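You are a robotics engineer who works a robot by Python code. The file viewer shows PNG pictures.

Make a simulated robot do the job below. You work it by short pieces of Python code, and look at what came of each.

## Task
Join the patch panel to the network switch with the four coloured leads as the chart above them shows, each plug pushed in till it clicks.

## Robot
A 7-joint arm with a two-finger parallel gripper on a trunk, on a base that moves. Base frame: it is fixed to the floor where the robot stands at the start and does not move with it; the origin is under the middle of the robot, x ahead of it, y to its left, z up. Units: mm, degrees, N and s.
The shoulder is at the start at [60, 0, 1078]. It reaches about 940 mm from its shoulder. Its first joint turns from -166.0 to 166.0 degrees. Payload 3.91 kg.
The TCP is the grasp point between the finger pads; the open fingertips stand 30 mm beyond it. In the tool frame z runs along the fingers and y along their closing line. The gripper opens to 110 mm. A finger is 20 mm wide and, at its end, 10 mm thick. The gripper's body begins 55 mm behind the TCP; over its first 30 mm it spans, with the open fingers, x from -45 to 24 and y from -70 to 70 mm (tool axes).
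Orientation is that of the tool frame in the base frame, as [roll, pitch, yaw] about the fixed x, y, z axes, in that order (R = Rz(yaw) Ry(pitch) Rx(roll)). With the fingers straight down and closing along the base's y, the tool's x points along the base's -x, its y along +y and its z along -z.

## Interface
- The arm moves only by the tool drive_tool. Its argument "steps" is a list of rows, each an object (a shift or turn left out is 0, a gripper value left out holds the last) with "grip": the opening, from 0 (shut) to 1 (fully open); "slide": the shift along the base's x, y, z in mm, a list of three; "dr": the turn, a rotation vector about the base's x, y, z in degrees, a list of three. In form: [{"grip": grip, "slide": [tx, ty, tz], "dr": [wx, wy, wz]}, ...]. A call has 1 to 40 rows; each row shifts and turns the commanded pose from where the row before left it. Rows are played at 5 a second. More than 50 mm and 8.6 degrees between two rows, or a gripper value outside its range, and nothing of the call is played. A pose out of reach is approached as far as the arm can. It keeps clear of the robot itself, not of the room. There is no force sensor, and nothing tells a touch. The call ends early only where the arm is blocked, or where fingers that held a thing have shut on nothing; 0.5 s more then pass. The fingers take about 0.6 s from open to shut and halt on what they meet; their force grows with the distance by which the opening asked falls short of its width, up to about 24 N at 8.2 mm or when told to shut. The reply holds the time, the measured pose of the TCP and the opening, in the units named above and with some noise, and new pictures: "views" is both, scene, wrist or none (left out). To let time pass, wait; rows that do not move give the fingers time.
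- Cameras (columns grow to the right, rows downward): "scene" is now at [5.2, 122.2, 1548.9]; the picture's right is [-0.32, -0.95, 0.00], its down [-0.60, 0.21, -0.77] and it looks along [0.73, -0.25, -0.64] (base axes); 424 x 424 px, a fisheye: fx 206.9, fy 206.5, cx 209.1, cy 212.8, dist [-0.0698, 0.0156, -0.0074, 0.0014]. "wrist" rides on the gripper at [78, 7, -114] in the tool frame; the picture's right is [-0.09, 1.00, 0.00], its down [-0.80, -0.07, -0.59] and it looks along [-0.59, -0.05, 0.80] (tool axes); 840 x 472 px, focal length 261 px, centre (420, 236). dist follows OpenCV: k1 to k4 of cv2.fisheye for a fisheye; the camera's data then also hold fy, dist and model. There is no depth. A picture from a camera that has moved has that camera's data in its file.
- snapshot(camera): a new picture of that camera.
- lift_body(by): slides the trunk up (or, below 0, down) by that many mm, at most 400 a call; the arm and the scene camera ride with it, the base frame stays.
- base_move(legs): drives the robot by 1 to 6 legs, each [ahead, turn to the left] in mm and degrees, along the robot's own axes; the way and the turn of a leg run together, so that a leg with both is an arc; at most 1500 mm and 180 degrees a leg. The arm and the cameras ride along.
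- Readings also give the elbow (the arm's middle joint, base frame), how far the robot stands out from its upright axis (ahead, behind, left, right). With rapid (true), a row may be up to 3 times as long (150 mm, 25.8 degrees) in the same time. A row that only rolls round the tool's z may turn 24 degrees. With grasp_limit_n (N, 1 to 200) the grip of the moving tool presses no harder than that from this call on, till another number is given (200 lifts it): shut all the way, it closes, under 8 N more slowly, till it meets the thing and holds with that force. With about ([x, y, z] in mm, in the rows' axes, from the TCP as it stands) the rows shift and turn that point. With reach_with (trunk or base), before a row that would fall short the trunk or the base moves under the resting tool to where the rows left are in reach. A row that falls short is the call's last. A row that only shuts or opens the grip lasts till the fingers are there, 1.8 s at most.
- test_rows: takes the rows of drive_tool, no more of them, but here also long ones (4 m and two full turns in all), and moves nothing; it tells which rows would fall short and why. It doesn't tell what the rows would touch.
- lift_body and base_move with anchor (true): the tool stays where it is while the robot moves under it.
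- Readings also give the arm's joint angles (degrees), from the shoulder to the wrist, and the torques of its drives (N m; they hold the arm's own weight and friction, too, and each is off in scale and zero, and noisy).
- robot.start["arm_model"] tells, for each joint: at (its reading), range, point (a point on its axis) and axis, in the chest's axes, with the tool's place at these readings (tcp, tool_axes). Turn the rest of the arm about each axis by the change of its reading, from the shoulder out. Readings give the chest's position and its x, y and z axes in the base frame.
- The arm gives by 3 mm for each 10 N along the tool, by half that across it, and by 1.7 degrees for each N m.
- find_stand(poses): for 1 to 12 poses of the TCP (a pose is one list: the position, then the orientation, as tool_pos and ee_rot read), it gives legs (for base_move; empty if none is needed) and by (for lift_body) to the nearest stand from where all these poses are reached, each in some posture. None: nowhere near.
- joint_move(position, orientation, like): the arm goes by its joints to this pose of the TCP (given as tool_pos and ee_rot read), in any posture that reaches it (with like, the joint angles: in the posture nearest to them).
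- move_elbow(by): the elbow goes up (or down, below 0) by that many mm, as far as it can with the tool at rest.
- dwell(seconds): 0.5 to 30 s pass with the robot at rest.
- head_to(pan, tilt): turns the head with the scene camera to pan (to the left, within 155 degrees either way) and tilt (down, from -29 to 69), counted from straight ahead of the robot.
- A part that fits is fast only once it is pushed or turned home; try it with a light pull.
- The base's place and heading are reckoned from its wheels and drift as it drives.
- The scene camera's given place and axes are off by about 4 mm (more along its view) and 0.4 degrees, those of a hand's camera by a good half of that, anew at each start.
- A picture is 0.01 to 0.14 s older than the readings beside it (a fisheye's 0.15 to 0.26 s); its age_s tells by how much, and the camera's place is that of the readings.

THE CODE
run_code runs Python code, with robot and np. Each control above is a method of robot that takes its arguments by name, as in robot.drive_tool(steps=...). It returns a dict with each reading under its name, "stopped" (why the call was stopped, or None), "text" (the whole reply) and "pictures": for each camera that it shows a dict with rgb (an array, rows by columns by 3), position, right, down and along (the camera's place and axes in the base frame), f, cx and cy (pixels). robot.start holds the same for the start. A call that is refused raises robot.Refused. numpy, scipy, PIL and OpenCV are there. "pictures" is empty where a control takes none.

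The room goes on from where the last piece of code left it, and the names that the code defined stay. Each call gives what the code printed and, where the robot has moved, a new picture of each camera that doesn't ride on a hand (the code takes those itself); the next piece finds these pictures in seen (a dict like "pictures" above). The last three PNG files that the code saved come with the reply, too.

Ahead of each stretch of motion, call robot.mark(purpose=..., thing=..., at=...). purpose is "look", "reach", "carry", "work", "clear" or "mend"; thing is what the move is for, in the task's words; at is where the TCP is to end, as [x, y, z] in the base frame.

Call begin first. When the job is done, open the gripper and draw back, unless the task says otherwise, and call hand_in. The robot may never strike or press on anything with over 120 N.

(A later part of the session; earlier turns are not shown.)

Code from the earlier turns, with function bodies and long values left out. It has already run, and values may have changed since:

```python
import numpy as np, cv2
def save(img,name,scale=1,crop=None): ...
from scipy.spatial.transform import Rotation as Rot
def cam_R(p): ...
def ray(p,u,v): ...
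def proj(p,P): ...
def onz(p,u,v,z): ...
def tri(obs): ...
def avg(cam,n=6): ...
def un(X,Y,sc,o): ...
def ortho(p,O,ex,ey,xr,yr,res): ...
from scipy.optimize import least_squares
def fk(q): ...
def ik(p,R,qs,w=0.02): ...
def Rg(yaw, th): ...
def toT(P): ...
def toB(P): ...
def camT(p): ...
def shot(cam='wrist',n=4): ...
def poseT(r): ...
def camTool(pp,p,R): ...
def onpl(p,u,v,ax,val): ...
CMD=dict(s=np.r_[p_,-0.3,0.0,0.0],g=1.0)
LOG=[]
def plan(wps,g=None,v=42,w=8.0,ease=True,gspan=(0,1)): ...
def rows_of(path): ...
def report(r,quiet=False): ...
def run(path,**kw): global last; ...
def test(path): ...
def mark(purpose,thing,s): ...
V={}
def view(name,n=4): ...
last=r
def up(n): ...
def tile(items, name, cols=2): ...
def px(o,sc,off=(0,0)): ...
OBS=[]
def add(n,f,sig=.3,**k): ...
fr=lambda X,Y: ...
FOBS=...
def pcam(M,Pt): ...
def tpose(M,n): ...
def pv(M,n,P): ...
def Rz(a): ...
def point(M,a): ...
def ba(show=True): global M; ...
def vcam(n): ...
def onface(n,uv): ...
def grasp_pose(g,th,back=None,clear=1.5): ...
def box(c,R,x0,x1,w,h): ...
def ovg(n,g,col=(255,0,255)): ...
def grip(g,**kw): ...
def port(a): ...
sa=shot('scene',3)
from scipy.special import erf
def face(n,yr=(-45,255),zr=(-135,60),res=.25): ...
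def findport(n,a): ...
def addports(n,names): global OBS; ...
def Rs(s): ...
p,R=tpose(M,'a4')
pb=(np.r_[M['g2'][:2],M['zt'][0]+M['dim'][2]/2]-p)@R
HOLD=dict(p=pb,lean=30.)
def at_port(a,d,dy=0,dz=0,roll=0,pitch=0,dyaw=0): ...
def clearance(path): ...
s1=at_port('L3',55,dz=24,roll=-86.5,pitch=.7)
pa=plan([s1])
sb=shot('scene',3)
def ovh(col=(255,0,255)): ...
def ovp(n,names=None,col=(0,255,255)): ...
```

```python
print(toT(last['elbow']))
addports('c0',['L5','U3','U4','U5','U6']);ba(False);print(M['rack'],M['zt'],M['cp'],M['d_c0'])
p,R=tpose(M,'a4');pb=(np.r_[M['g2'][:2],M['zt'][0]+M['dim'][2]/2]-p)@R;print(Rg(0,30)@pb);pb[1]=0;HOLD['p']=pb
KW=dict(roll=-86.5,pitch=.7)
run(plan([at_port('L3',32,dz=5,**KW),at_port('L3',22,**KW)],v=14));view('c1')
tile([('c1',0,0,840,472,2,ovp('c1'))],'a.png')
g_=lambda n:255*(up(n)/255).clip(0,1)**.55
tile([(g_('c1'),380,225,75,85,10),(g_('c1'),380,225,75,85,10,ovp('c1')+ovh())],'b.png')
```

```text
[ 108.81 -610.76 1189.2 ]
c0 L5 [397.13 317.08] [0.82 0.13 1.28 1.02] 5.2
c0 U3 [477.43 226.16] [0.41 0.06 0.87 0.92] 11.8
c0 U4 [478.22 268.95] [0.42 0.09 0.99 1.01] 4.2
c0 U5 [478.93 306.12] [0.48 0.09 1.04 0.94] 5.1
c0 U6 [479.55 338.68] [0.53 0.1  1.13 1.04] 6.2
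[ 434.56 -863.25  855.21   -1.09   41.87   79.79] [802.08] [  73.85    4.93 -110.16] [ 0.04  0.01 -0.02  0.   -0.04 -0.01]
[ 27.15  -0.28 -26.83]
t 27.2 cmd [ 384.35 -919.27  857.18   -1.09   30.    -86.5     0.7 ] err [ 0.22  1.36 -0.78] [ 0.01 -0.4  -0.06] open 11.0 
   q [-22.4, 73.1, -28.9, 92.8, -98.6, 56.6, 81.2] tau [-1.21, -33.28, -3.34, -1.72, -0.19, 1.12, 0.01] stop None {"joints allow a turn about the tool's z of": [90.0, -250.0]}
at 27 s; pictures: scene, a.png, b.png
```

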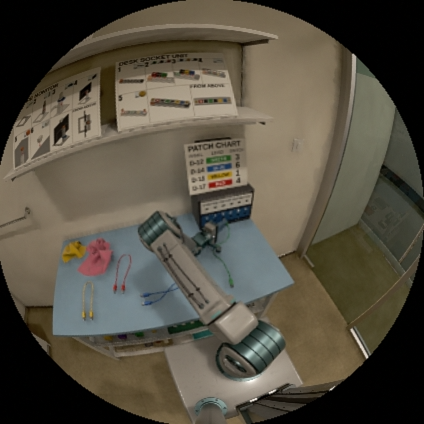

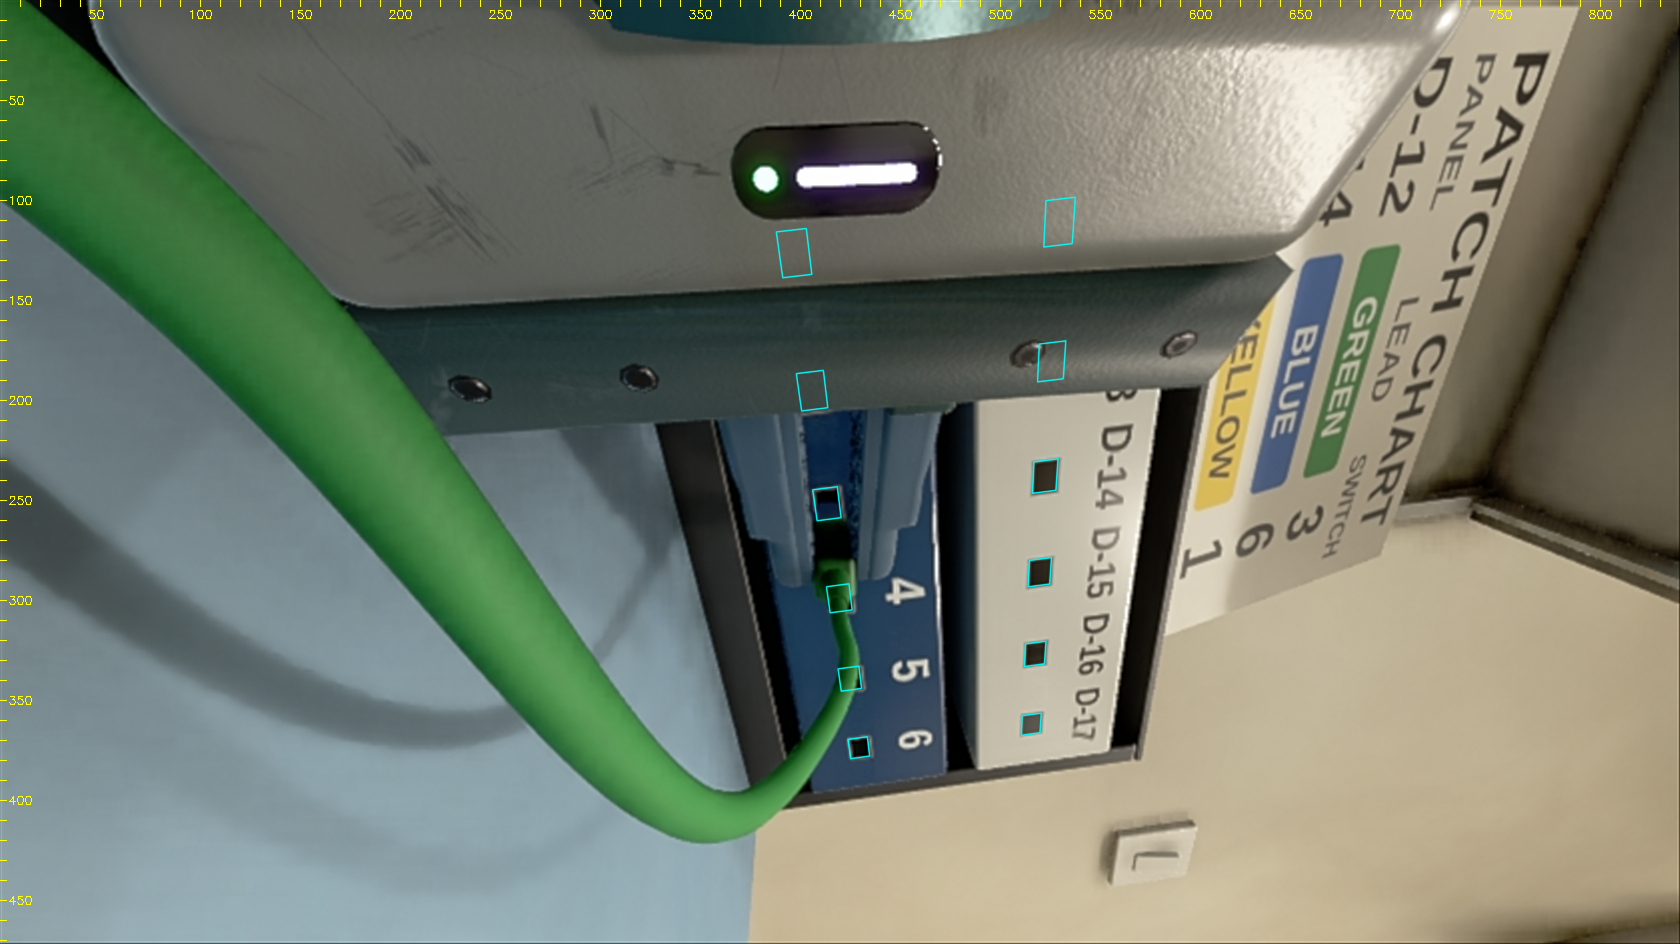

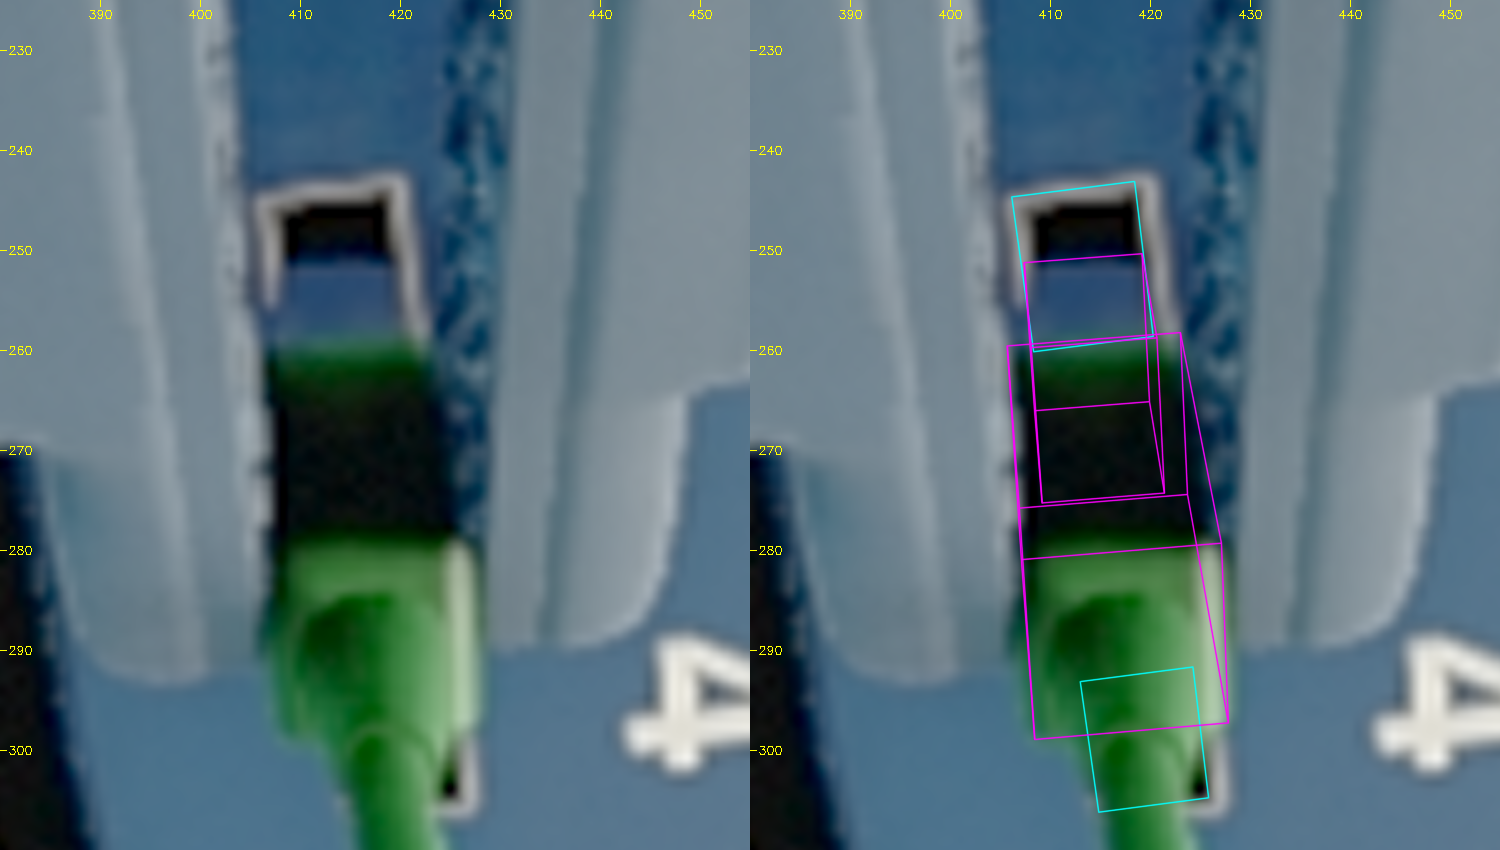

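```python
addports('c1',['L6','U3','U4','U5','U6']);ba(False);print(M['rack'],M['zt'],M['cp'],M['d_c1'])
p,R=tpose(M,'a4');pb=(np.r_[M['g2'][:2],M['zt'][0]+M['dim'][2]/2]-p)@R;print(Rg(0,30)@pb);pb[1]=-0.1;HOLD['p']=pb
def tiperr(n,a):
    p,R=tpose(M,n);nn=Rg(0,HOLD['lean']).T[:,0];K=Rz(M['rack'][3])
    e=(p+R@(HOLD['p']+13.7*nn)-port(a))@K;print('tip rel port',e,'axis deg',np.degrees((R@nn)@K)[1:]);return e
e=tiperr('c1','L3')
f_=px((380,225),10)
print([onface('c1',f_(*a)) for a in[(255,198),(406,172),(265,308),(431,340)]])
```

```text
c1 L6 [429.98 373.84] [ 0.38 -0.66  1.36  0.92] 7.6
c1 U3 [522.47 238.39] [ 0.42 -0.16  0.82  0.87] 7.2
c1 U4 [519.83 286.16] [ 0.26 -0.2   0.88  0.9 ] 5.7
c1 U5 [517.57 326.78] [ 0.06 -0.23  1.    0.91] 5.6
c1 U6 [515.6  361.76] [-0.13 -0.25  1.07  1.02] 7.6
[ 434.82 -863.43  855.49   -1.12   41.91   79.83] [802.24] [  73.78    5.04 -110.32] [-0.14  0.33 -0.21  0.05 -0.04 -0.03]
[ 27.1   -0.29 -26.66]
tip rel port [-8.7   0.78 -0.54] axis deg [ 0.06 -0.62]
[array([ -0.  , -77.02,  -5.29]), array([ -0.  , -76.5 ,   5.62]), array([ -0.  , -85.87,  -5.71]), array([ -0.  , -90.25,   6.  ])]
at 27 s; pictures: none, as the robot has not moved
```

```python
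def rel(dx=0,dy=0,dz=0,dyaw=0,dlean=0,droll=0,dpitch=0,base=None):
    s=(CMD['s'] if base is None else base).copy();s[:3]+=Rz(M['rack'][3])@[dx,dy,dz];s[3:]+=[dyaw,dlean,droll,dpitch];return s
def locate(n,names,sp=1.5,sr=.15):
    M['d_'+n]=np.zeros(6)
    for it in range(2):
        ob=[(a,)+findport(n,a) for a in names]
        def f(d):
            M['d_'+n]=d;return np.r_[((pv(M,n,np.array([port(o[0]) for o in ob]))-np.array([o[1] for o in ob]))/.15).ravel(),d[:3]/sp,d[3:]/sr]
        s=least_squares(f,M['d_'+n],loss='soft_l1');M['d_'+n]=s.x
    print(n,'dev',s.x,'res px',np.abs(s.fun[:-6]).max()*.15,[round(o[3]) for o in ob])
mark('work','green plug into switch port 3',rel(23,-.75,.65))
run(plan([rel(4,-.75,.65),rel(15,-.75,.65)],v=4));view('c2')
locate('c2',['U3','U4','U5','U6','L6']);tiperr('c2','L3')
tile([(g_('c2'),380,225,75,85,10),(g_('c2'),380,225,75,85,10,ovp('c2')+ovh())],'b.png')
```

```text
t 28.4 cmd [ 399.33 -920.31  857.83   -1.09   30.    -86.5     0.7 ] err [-5.21 -0.09 -2.13] [ 0.   -0.18 -0.76] open 11.0 
   q [-21.5, 73.6, -28.6, 90.0, -97.0, 56.5, 78.3] tau [-1.75, -35.32, -3.55, -5.15, -2.93, 0.69, -0.07] stop None {"joints allow a turn about the tool's z of": [100.0, -250.0]}
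c2 dev [-7.72 -0.45 -0.14 -0.33  0.04 -0.06] res px 0.2582969014018204 [4, 4, 4, 11, 8]
tip rel port [-1.28 -0.93  0.29] axis deg [ 0.03 -0.69]
at 28 s; pictures: scene, b.png
```

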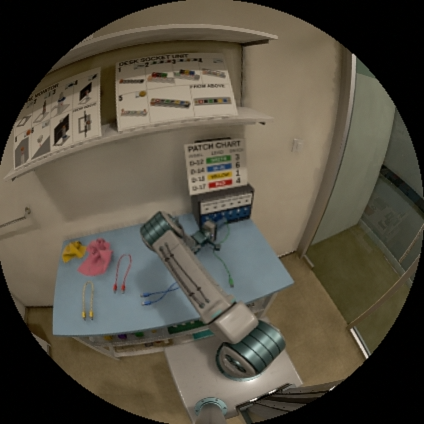

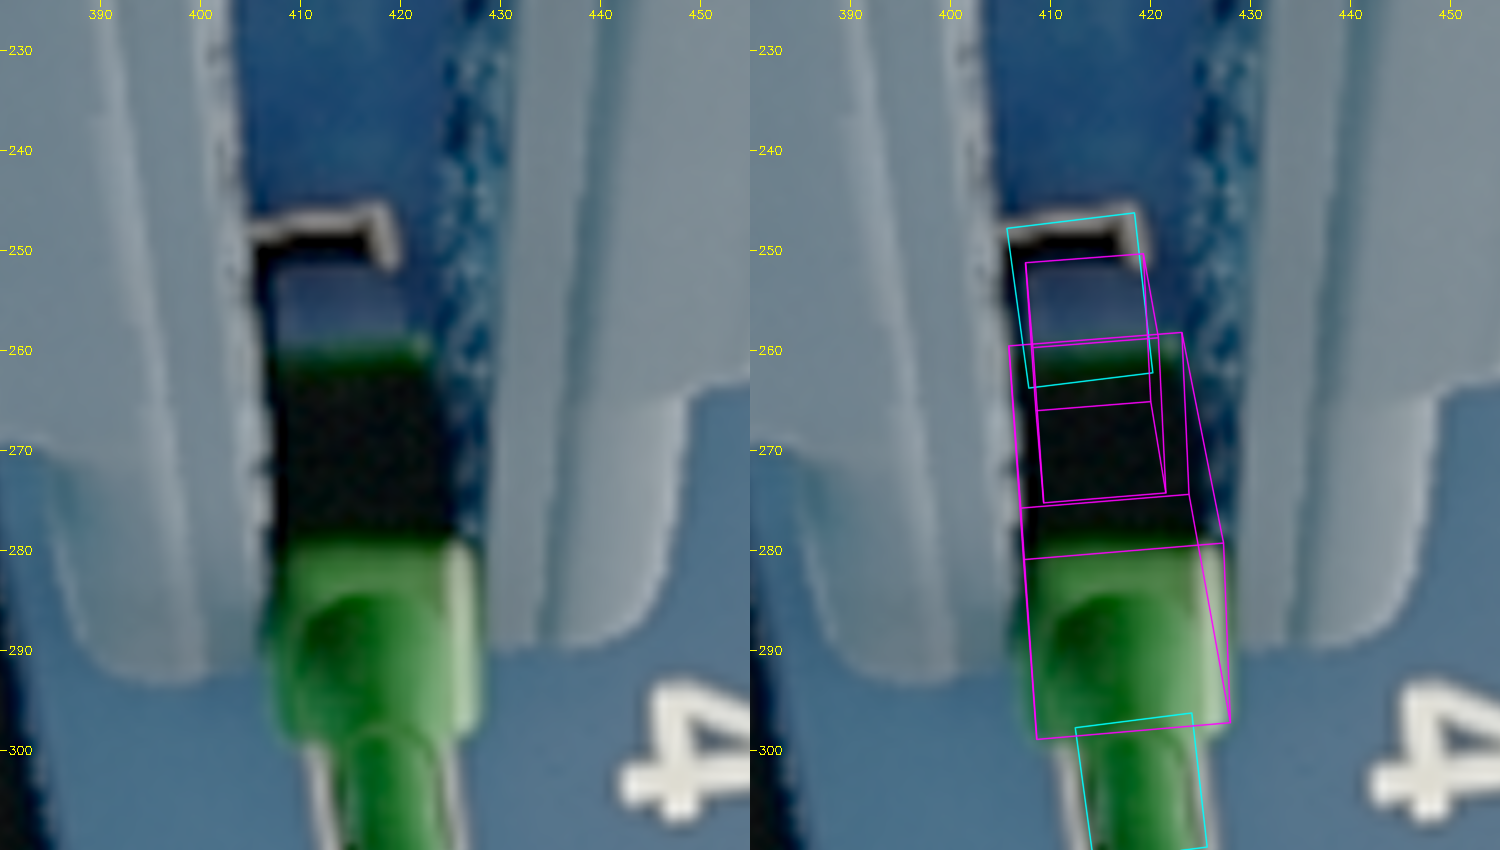

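```python
def locate(n,names,sp=.9,sr=.13,show=True):
    p,R=V[n]['read'];s_=V[n]['cmd'];d0=np.r_[p-s_[:3]+[.4,0,0],Rot.from_matrix(R@Rs(s_).T).as_rotvec(degrees=True)]
    M['d_'+n]=d0.copy()
    for it in range(2):
        ob=[(a,)+findport(n,a) for a in names]
        def f(d):
            M['d_'+n]=d;return np.r_[((pv(M,n,np.array([port(o[0]) for o in ob]))-np.array([o[1] for o in ob]))/.15).ravel(),(d-d0)[:3]/sp,(d-d0)[3:]/sr]
        s=least_squares(f,M['d_'+n],loss='soft_l1');M['d_'+n]=s.x
    if show: print(n,'dev',s.x,'res px',round(np.abs(s.fun[:-6]).max()*.15,2),[round(o[3]) for o in ob])
NM=['U3','U4','U5','U6','L6']
for n in('c1','c2'): locate(n,NM);tiperr(n,'L3')
run(plan([rel(-6.2,.3,-.6)],v=5));view('c3')
locate('c3',NM);tiperr('c3','L3')
def zoom(n,name='b.png',box_=(380,225,75,85)): tile([(g_(n),*box_,10),(g_(n),*box_,10,ovp(n)+ovh())],name)
zoom('c3')
```

```text
c1 dev [ 0.02  0.53 -0.61  0.02 -0.32 -0.07] res px 0.1 [8, 7, 6, 8, 6]
tip rel port [-8.55  0.95 -0.73] axis deg [ 0.02 -0.34]
c2 dev [-5.64 -0.32  0.54 -0.02 -0.17 -0.76] res px 0.04 [8, 7, 8, 8, 6]
tip rel port [ 0.47 -1.25  0.98] axis deg [-0.67 -0.49]
t 29.2 cmd [ 393.14 -919.89  857.23   -1.09   30.    -86.5     0.7 ] err [ 0.4  -0.57 -1.93] [ 0.01 -0.4  -0.16] open 11.0 
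   q [-21.7, 73.4, -28.9, 90.9, -98.0, 56.3, 79.5] tau [-1.35, -34.23, -3.52, -2.33, -0.48, 1.05, -0.06] stop None {"joints allow a turn about the tool's z of": [90.0, -250.0]}
c3 dev [-0.13 -0.7   0.48 -0.01 -0.32 -0.18] res px 0.1 [9, 7, 8, 8, 5]
tip rel port [ 0.07 -0.82  0.42] axis deg [-0.09 -0.33]
at 29 s; pictures: scene, b.png
```

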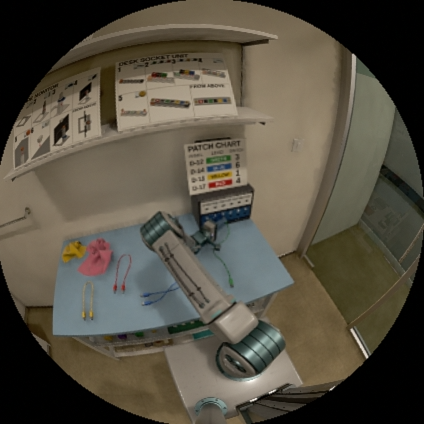

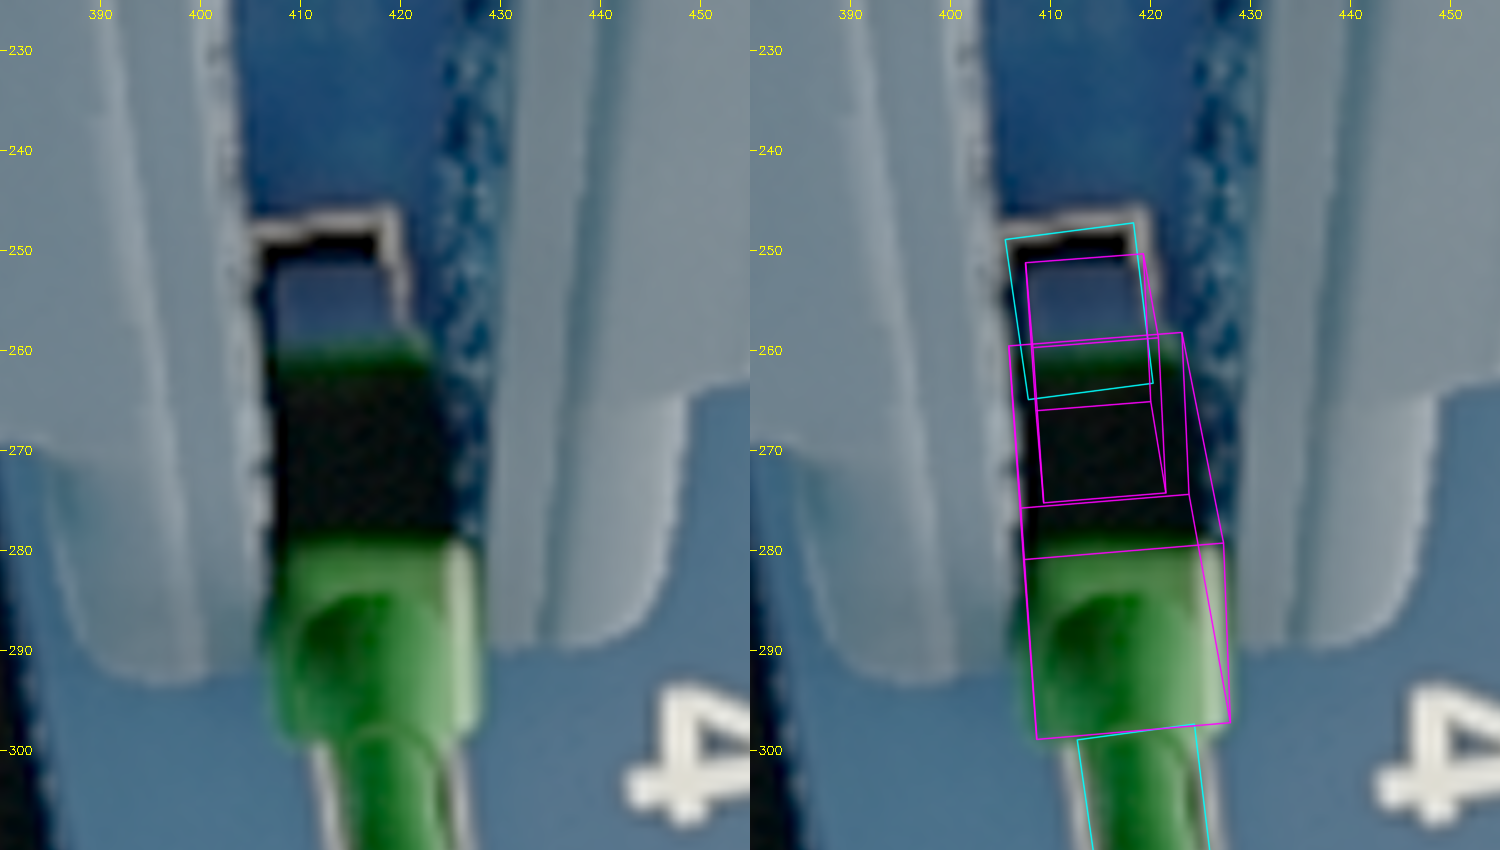

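```python
run(plan([rel(-.2,1.1,-.55)],v=5));view('c4')
locate('c4',NM);tiperr('c4','L3');zoom('c4')
```

```text
t 29.7 cmd [ 392.96 -918.79  856.68   -1.09   30.    -86.5     0.7 ] err [0.16 0.95 0.32] [ 0.1  -0.35  0.04] open 11.0 
   q [-21.8, 73.4, -28.8, 90.9, -98.0, 56.2, 79.6] tau [-1.12, -32.6, -3.17, -2.14, -0.29, 1.19, 0.02] stop None {"joints allow a turn about the tool's z of": [90.0, -250.0]}
c4 dev [ 0.27 -0.71  1.06  0.03 -0.29  0.02] res px 0.06 [9, 7, 8, 8, 5]
tip rel port [0.36 0.43 0.41] axis deg [ 0.11 -0.37]
at 30 s; pictures: scene, b.png
```

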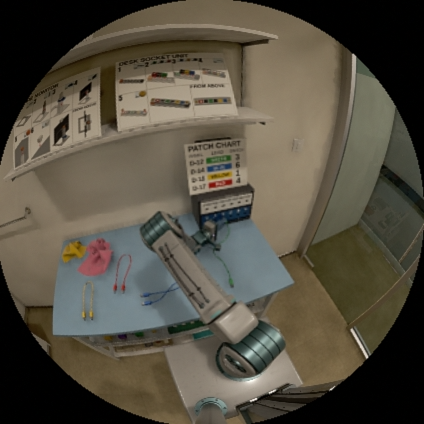

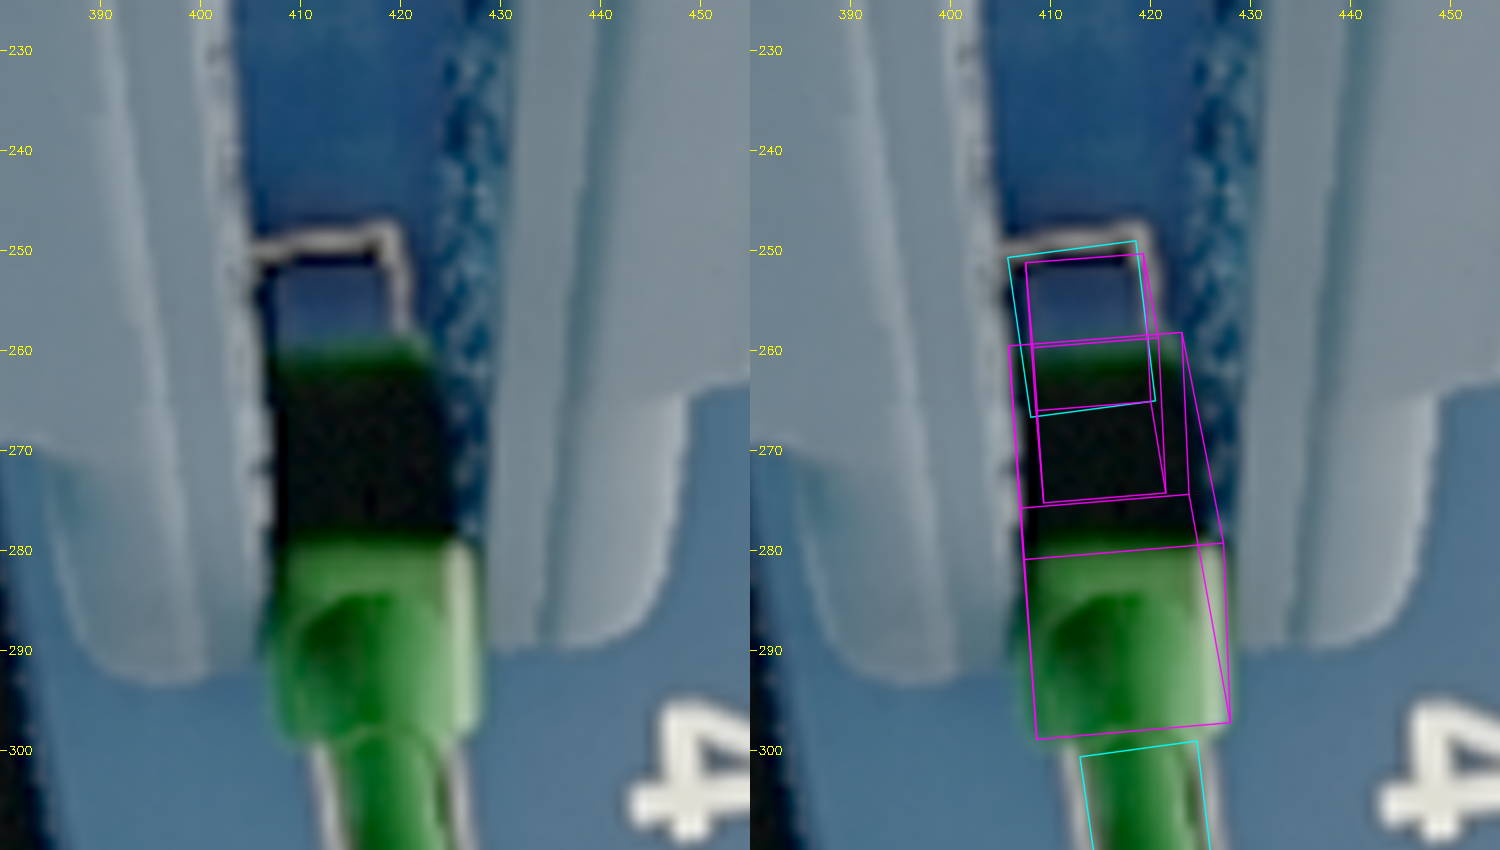

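```python
run(plan([rel(.8,-.1,-.45),rel(4.5,-.1,-.45)],v=2));view('c5')
locate('c5',NM);tiperr('c5','L3');zoom('c5')
```

```text
t 30.8 cmd [ 397.46 -918.97  856.23   -1.09   30.    -86.5     0.7 ] err [-2.55  0.96  1.57] [-0.18 -0.05 -0.26] open 11.0 
   q [-21.6, 73.6, -28.7, 90.0, -97.4, 56.3, 78.4] tau [-0.13, -33.98, -3.56, -3.13, -0.95, 0.86, -0.05] stop None {"joints allow a turn about the tool's z of": [90.0, -250.0]}
c5 dev [-1.76 -0.12  1.29 -0.1  -0.01 -0.19] res px 0.04 [9, 7, 8, 8, 5]
tip rel port [2.71 0.72 0.06] axis deg [-0.1  -0.64]
at 31 s; pictures: scene, b.png
```

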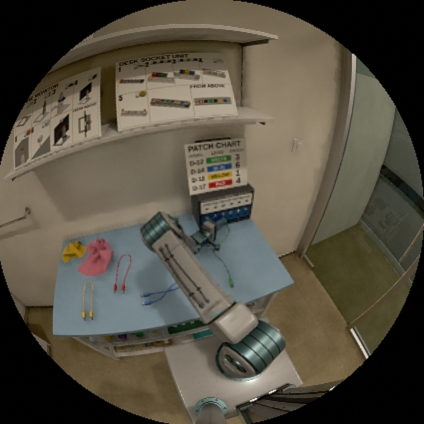

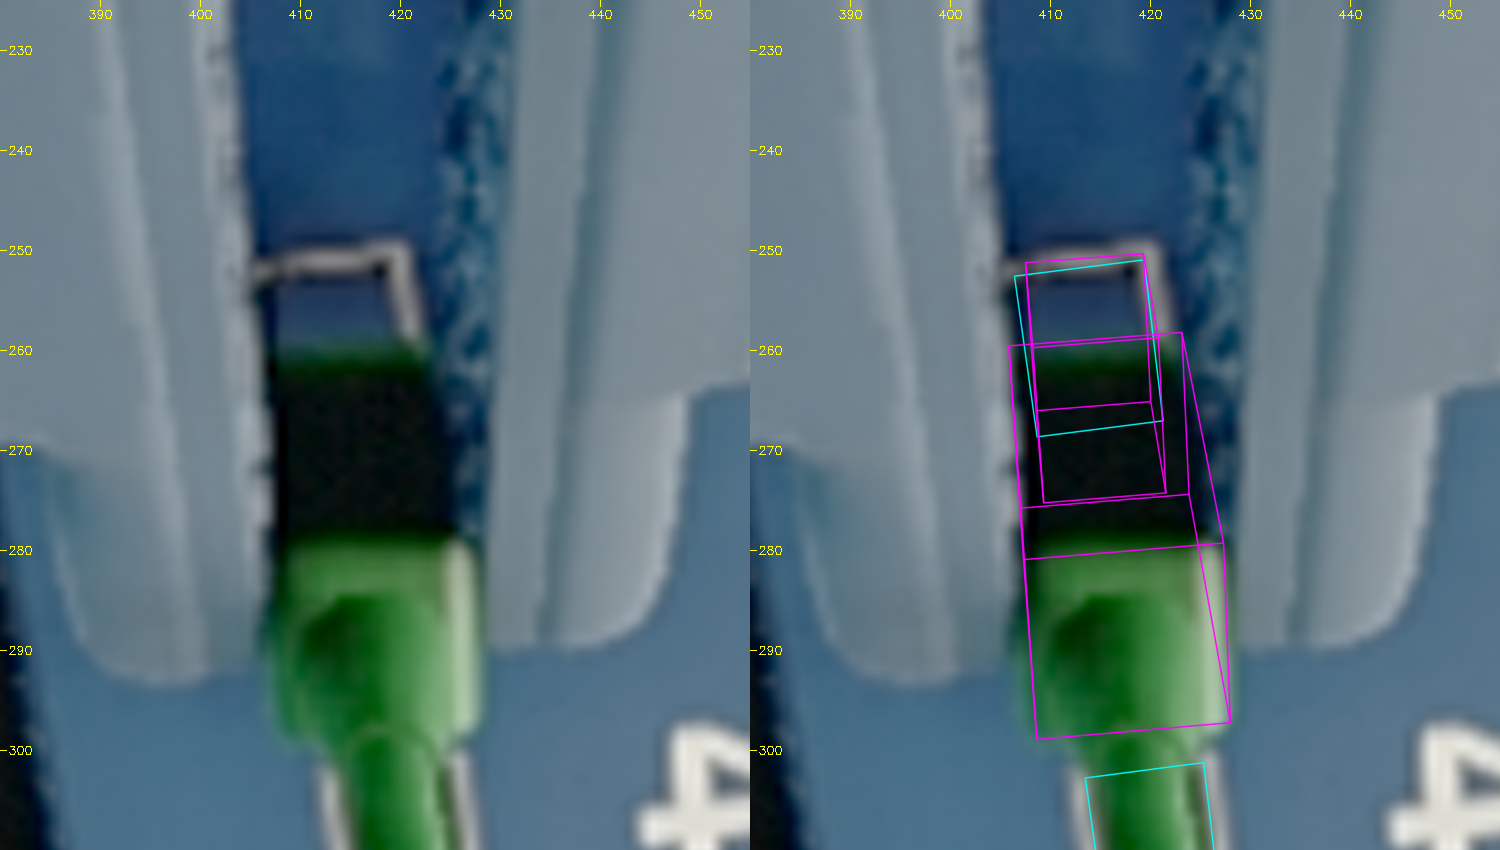

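```python
def relp(dx=0,dy=0,dz=0,dyaw=0,droll=0,dpitch=0,base=None):
    b=(CMD['s'] if base is None else base);s=rel(dx,dy,dz,dyaw,0,droll,dpitch,base=b);s[:3]+=(Rs(b)-Rs(s))@HOLD['p'];return s
run(plan([relp(2,-.5,.3,droll=-.6),relp(6,-.5,.3,droll=-.6)],v=2.5));view('c6')
locate('c6',NM);tiperr('c6','L3');zoom('c6')
```

```text
t 31.9 cmd [ 403.45 -919.58  856.25   -1.09   30.    -87.1     0.7 ] err [-2.94  1.69  0.15] [-0.12  0.1  -0.47] open 11.0 
   q [-21.3, 74.3, -28.6, 88.4, -96.6, 56.7, 76.9] tau [0.0, -33.52, -4.05, -3.81, -1.7, 0.59, -0.02] stop None {"joints allow a turn about the tool's z of": [100.0, -250.0]}
c6 dev [-3.46  0.73  1.05 -0.15  0.12 -0.5 ] res px 0.04 [9, 7, 8, 8, 5]
tip rel port [6.85 0.82 0.05] axis deg [-0.42 -0.78]
at 32 s; pictures: scene, b.png
```

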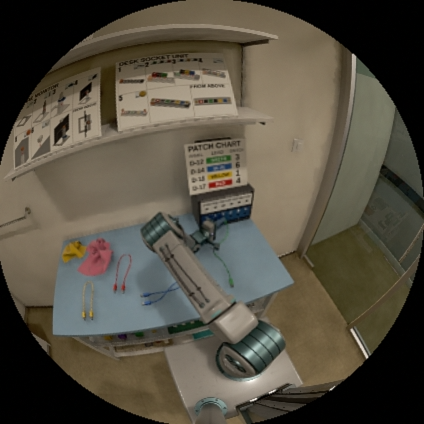

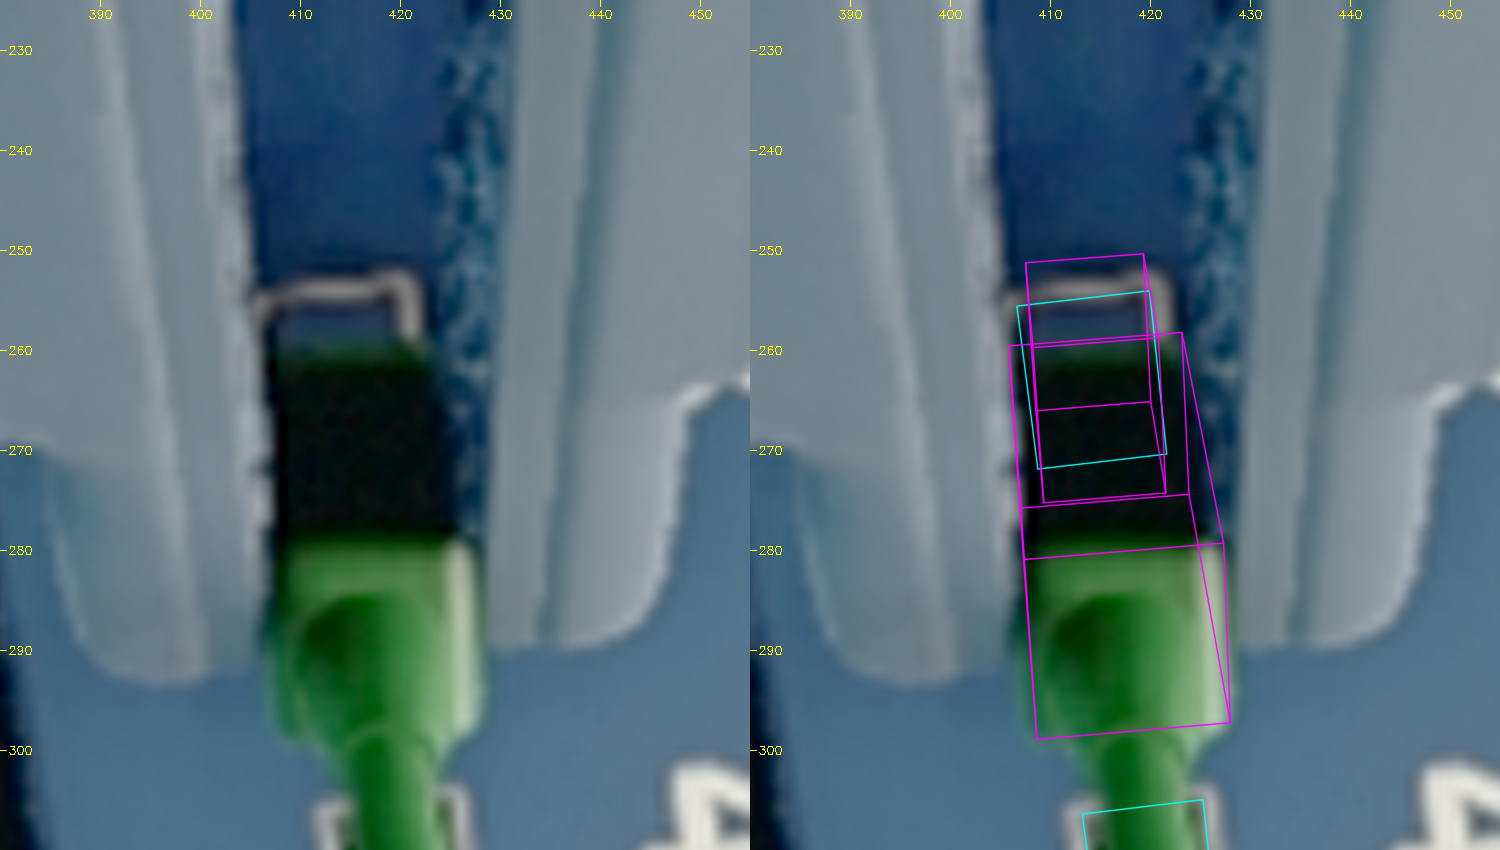

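```python
run(plan([relp(10.5,0,.3)],v=3));view('c7')
locate('c7',NM);tiperr('c7','L3');zoom('c7');tile([('c7',0,0,840,472,1.5)],'a.png')
```

```text
t 33.3 cmd [ 413.94 -919.78  856.55   -1.09   30.    -87.1     0.7 ] err [-8.09  0.82  0.35] [-0.17  0.18 -1.07] open 11.0 
   q [-20.8, 74.7, -28.3, 86.4, -95.3, 56.7, 74.7] tau [-1.41, -38.15, -4.58, -7.03, -4.4, 0.4, -0.07] stop None {"joints allow a turn about the tool's z of": [100.0, -240.0]}
c7 dev [-7.59  1.02  0.89 -0.07  0.25 -0.99] res px 0.09 [10, 8, 8, 9, 5]
tip rel port [12.98  0.68  0.06] axis deg [-0.9  -0.91]
at 33 s; pictures: scene, b.png, a.png
```

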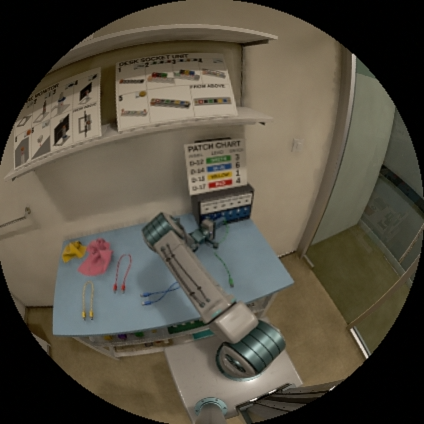

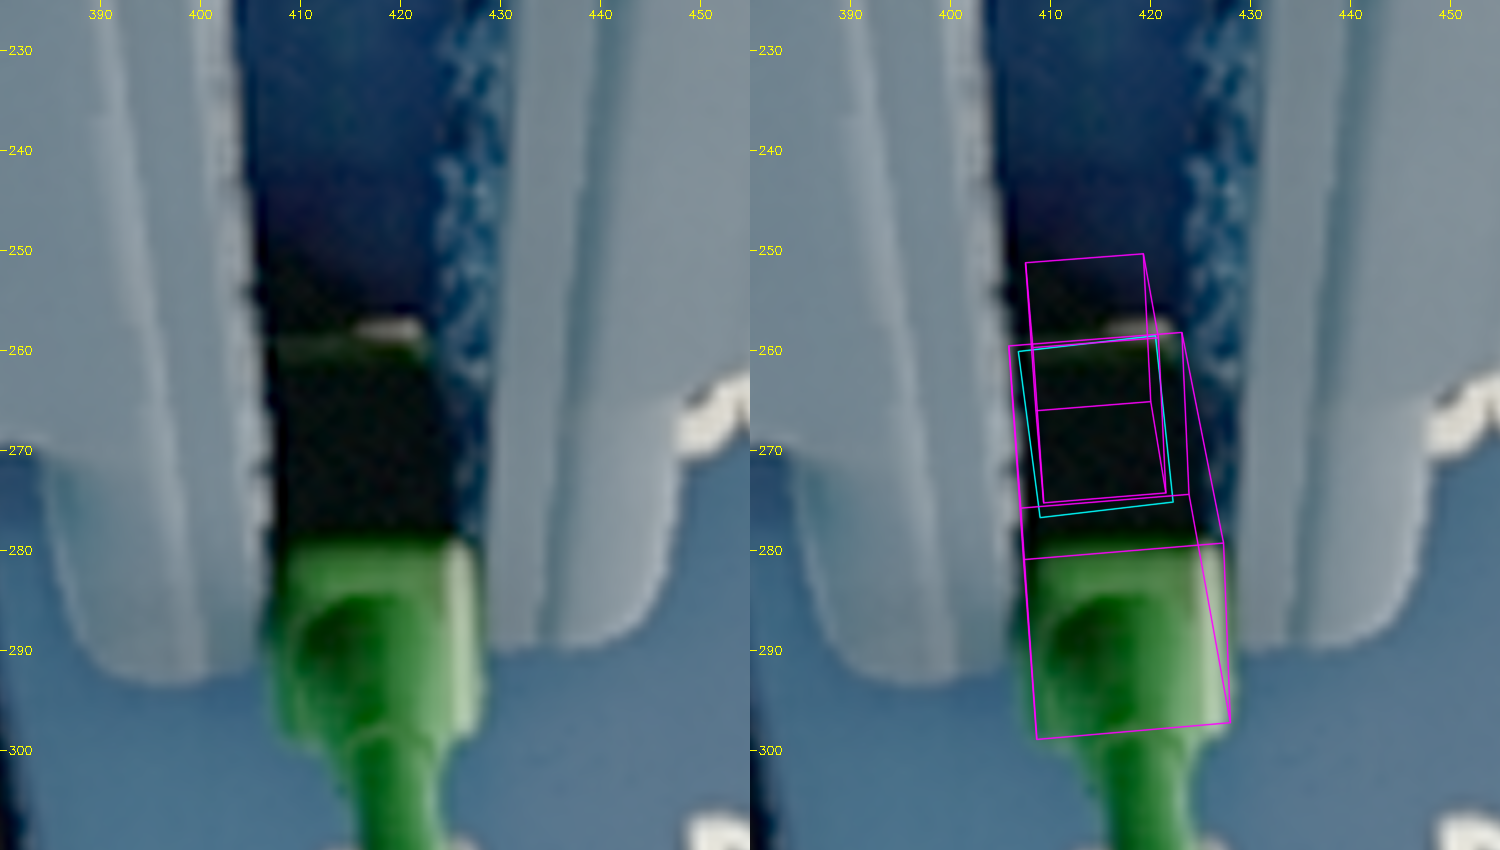

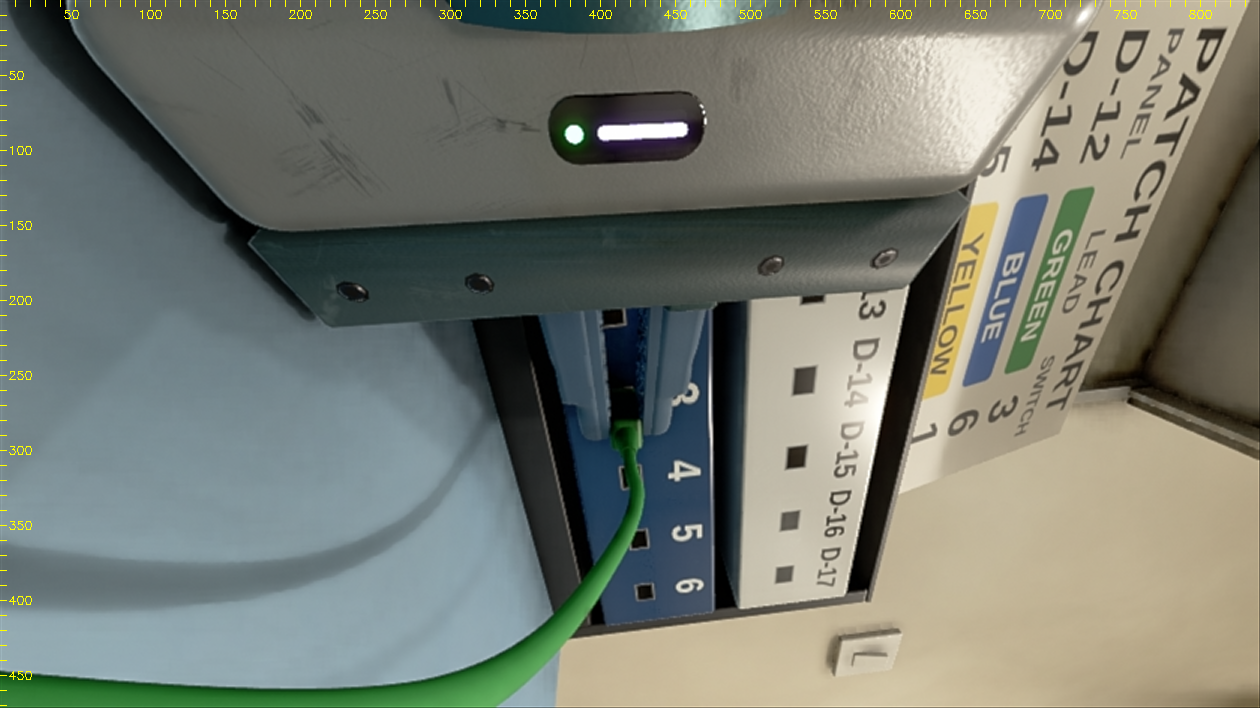

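```python
run(plan([relp(2.2)],v=3));view('c8')
locate('c8',NM);e8=tiperr('c8','L3')
mark('work','green plug: light pull to check the latch',relp(M['d_c8'][0]-3.5))
run(plan([relp(M['d_c8'][0]-3.5,.4,.4)],v=6));view('c9')
locate('c9',NM);tiperr('c9','L3');zoom('c9')
```

```text
t 34.1 cmd [ 416.14 -919.83  856.55   -1.09   30.    -87.1     0.7 ] err [-9.05  1.16 -0.05] [ 0.05  0.19 -1.47] open 11.0 
   q [-20.6, 74.8, -28.1, 85.9, -94.6, 56.9, 74.0] tau [-2.59, -39.2, -4.54, -8.04, -5.54, 0.08, -0.04] stop None {"joints allow a turn about the tool's z of": [100.0, -240.0]}
c8 dev [-9.11  0.78  1.    0.02  0.25 -1.46] res px 0.06 [9, 7, 8, 8, 5]
tip rel port [13.44  0.08  0.13] axis deg [-1.38 -0.91]
t 35.0 cmd [ 403.55 -919.18  856.95   -1.09   30.    -87.1     0.7 ] err [3.14 0.82 0.75] [0.14 0.24 0.03] open 11.0 
   q [-21.1, 74.2, -28.8, 88.0, -96.9, 56.1, 76.6] tau [-1.07, -35.03, -3.87, -1.28, 0.51, 1.72, -0.04] stop None {"joints allow a turn about the tool's z of": [100.0, -250.0]}
c9 dev [ 2.46 -0.67  0.57  0.12  0.33 -0.06] res px 0.08 [10, 8, 8, 8, 5]
tip rel port [13.09  0.26 -0.01] axis deg [ 0.03 -0.99]
at 35 s; pictures: scene, b.png
```

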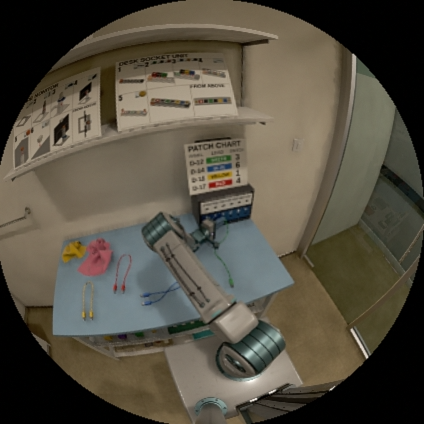

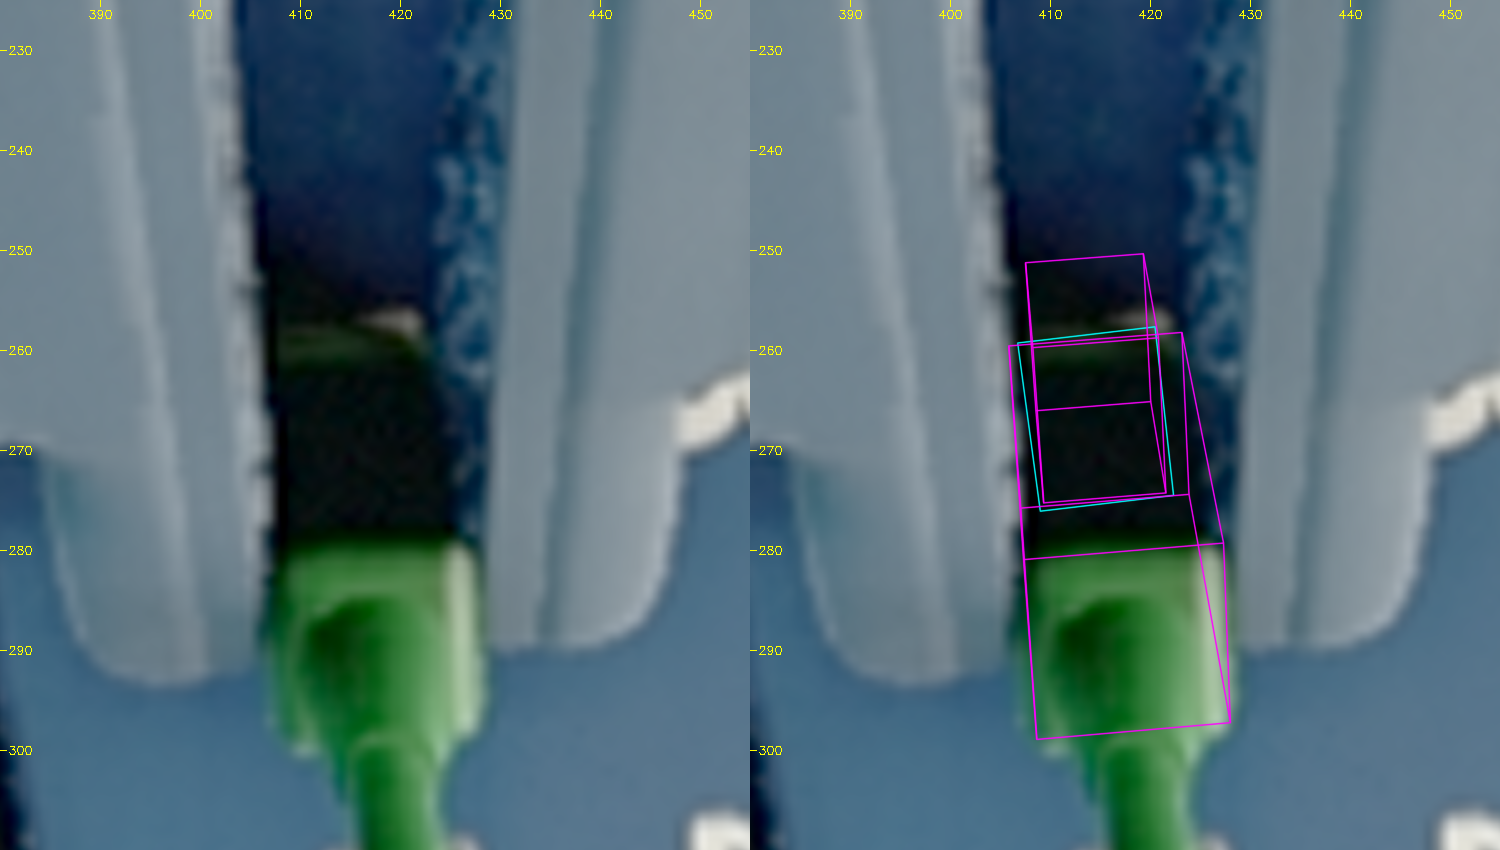

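```python
run(plan([relp(-2.8)],v=6));view('c10')
locate('c10',NM);tiperr('c10','L3');zoom('c10')
```

```text
t 35.7 cmd [ 400.75 -919.12  856.95   -1.09   30.    -87.1     0.7 ] err [4.28 0.99 1.05] [0.05 0.19 0.33] open 11.0 
   q [-21.2, 74.1, -28.9, 88.5, -97.6, 55.9, 77.3] tau [-0.62, -32.96, -3.44, -0.14, 1.8, 1.96, 0.01] stop None {"joints allow a turn about the tool's z of": [100.0, -250.0]}
c10 dev [ 4.67 -0.86  0.58  0.13  0.3   0.37] res px 0.07 [10, 8, 9, 9, 5]
tip rel port [12.7   0.41  0.01] axis deg [ 0.45 -0.96]
at 36 s; pictures: scene, b.png
```

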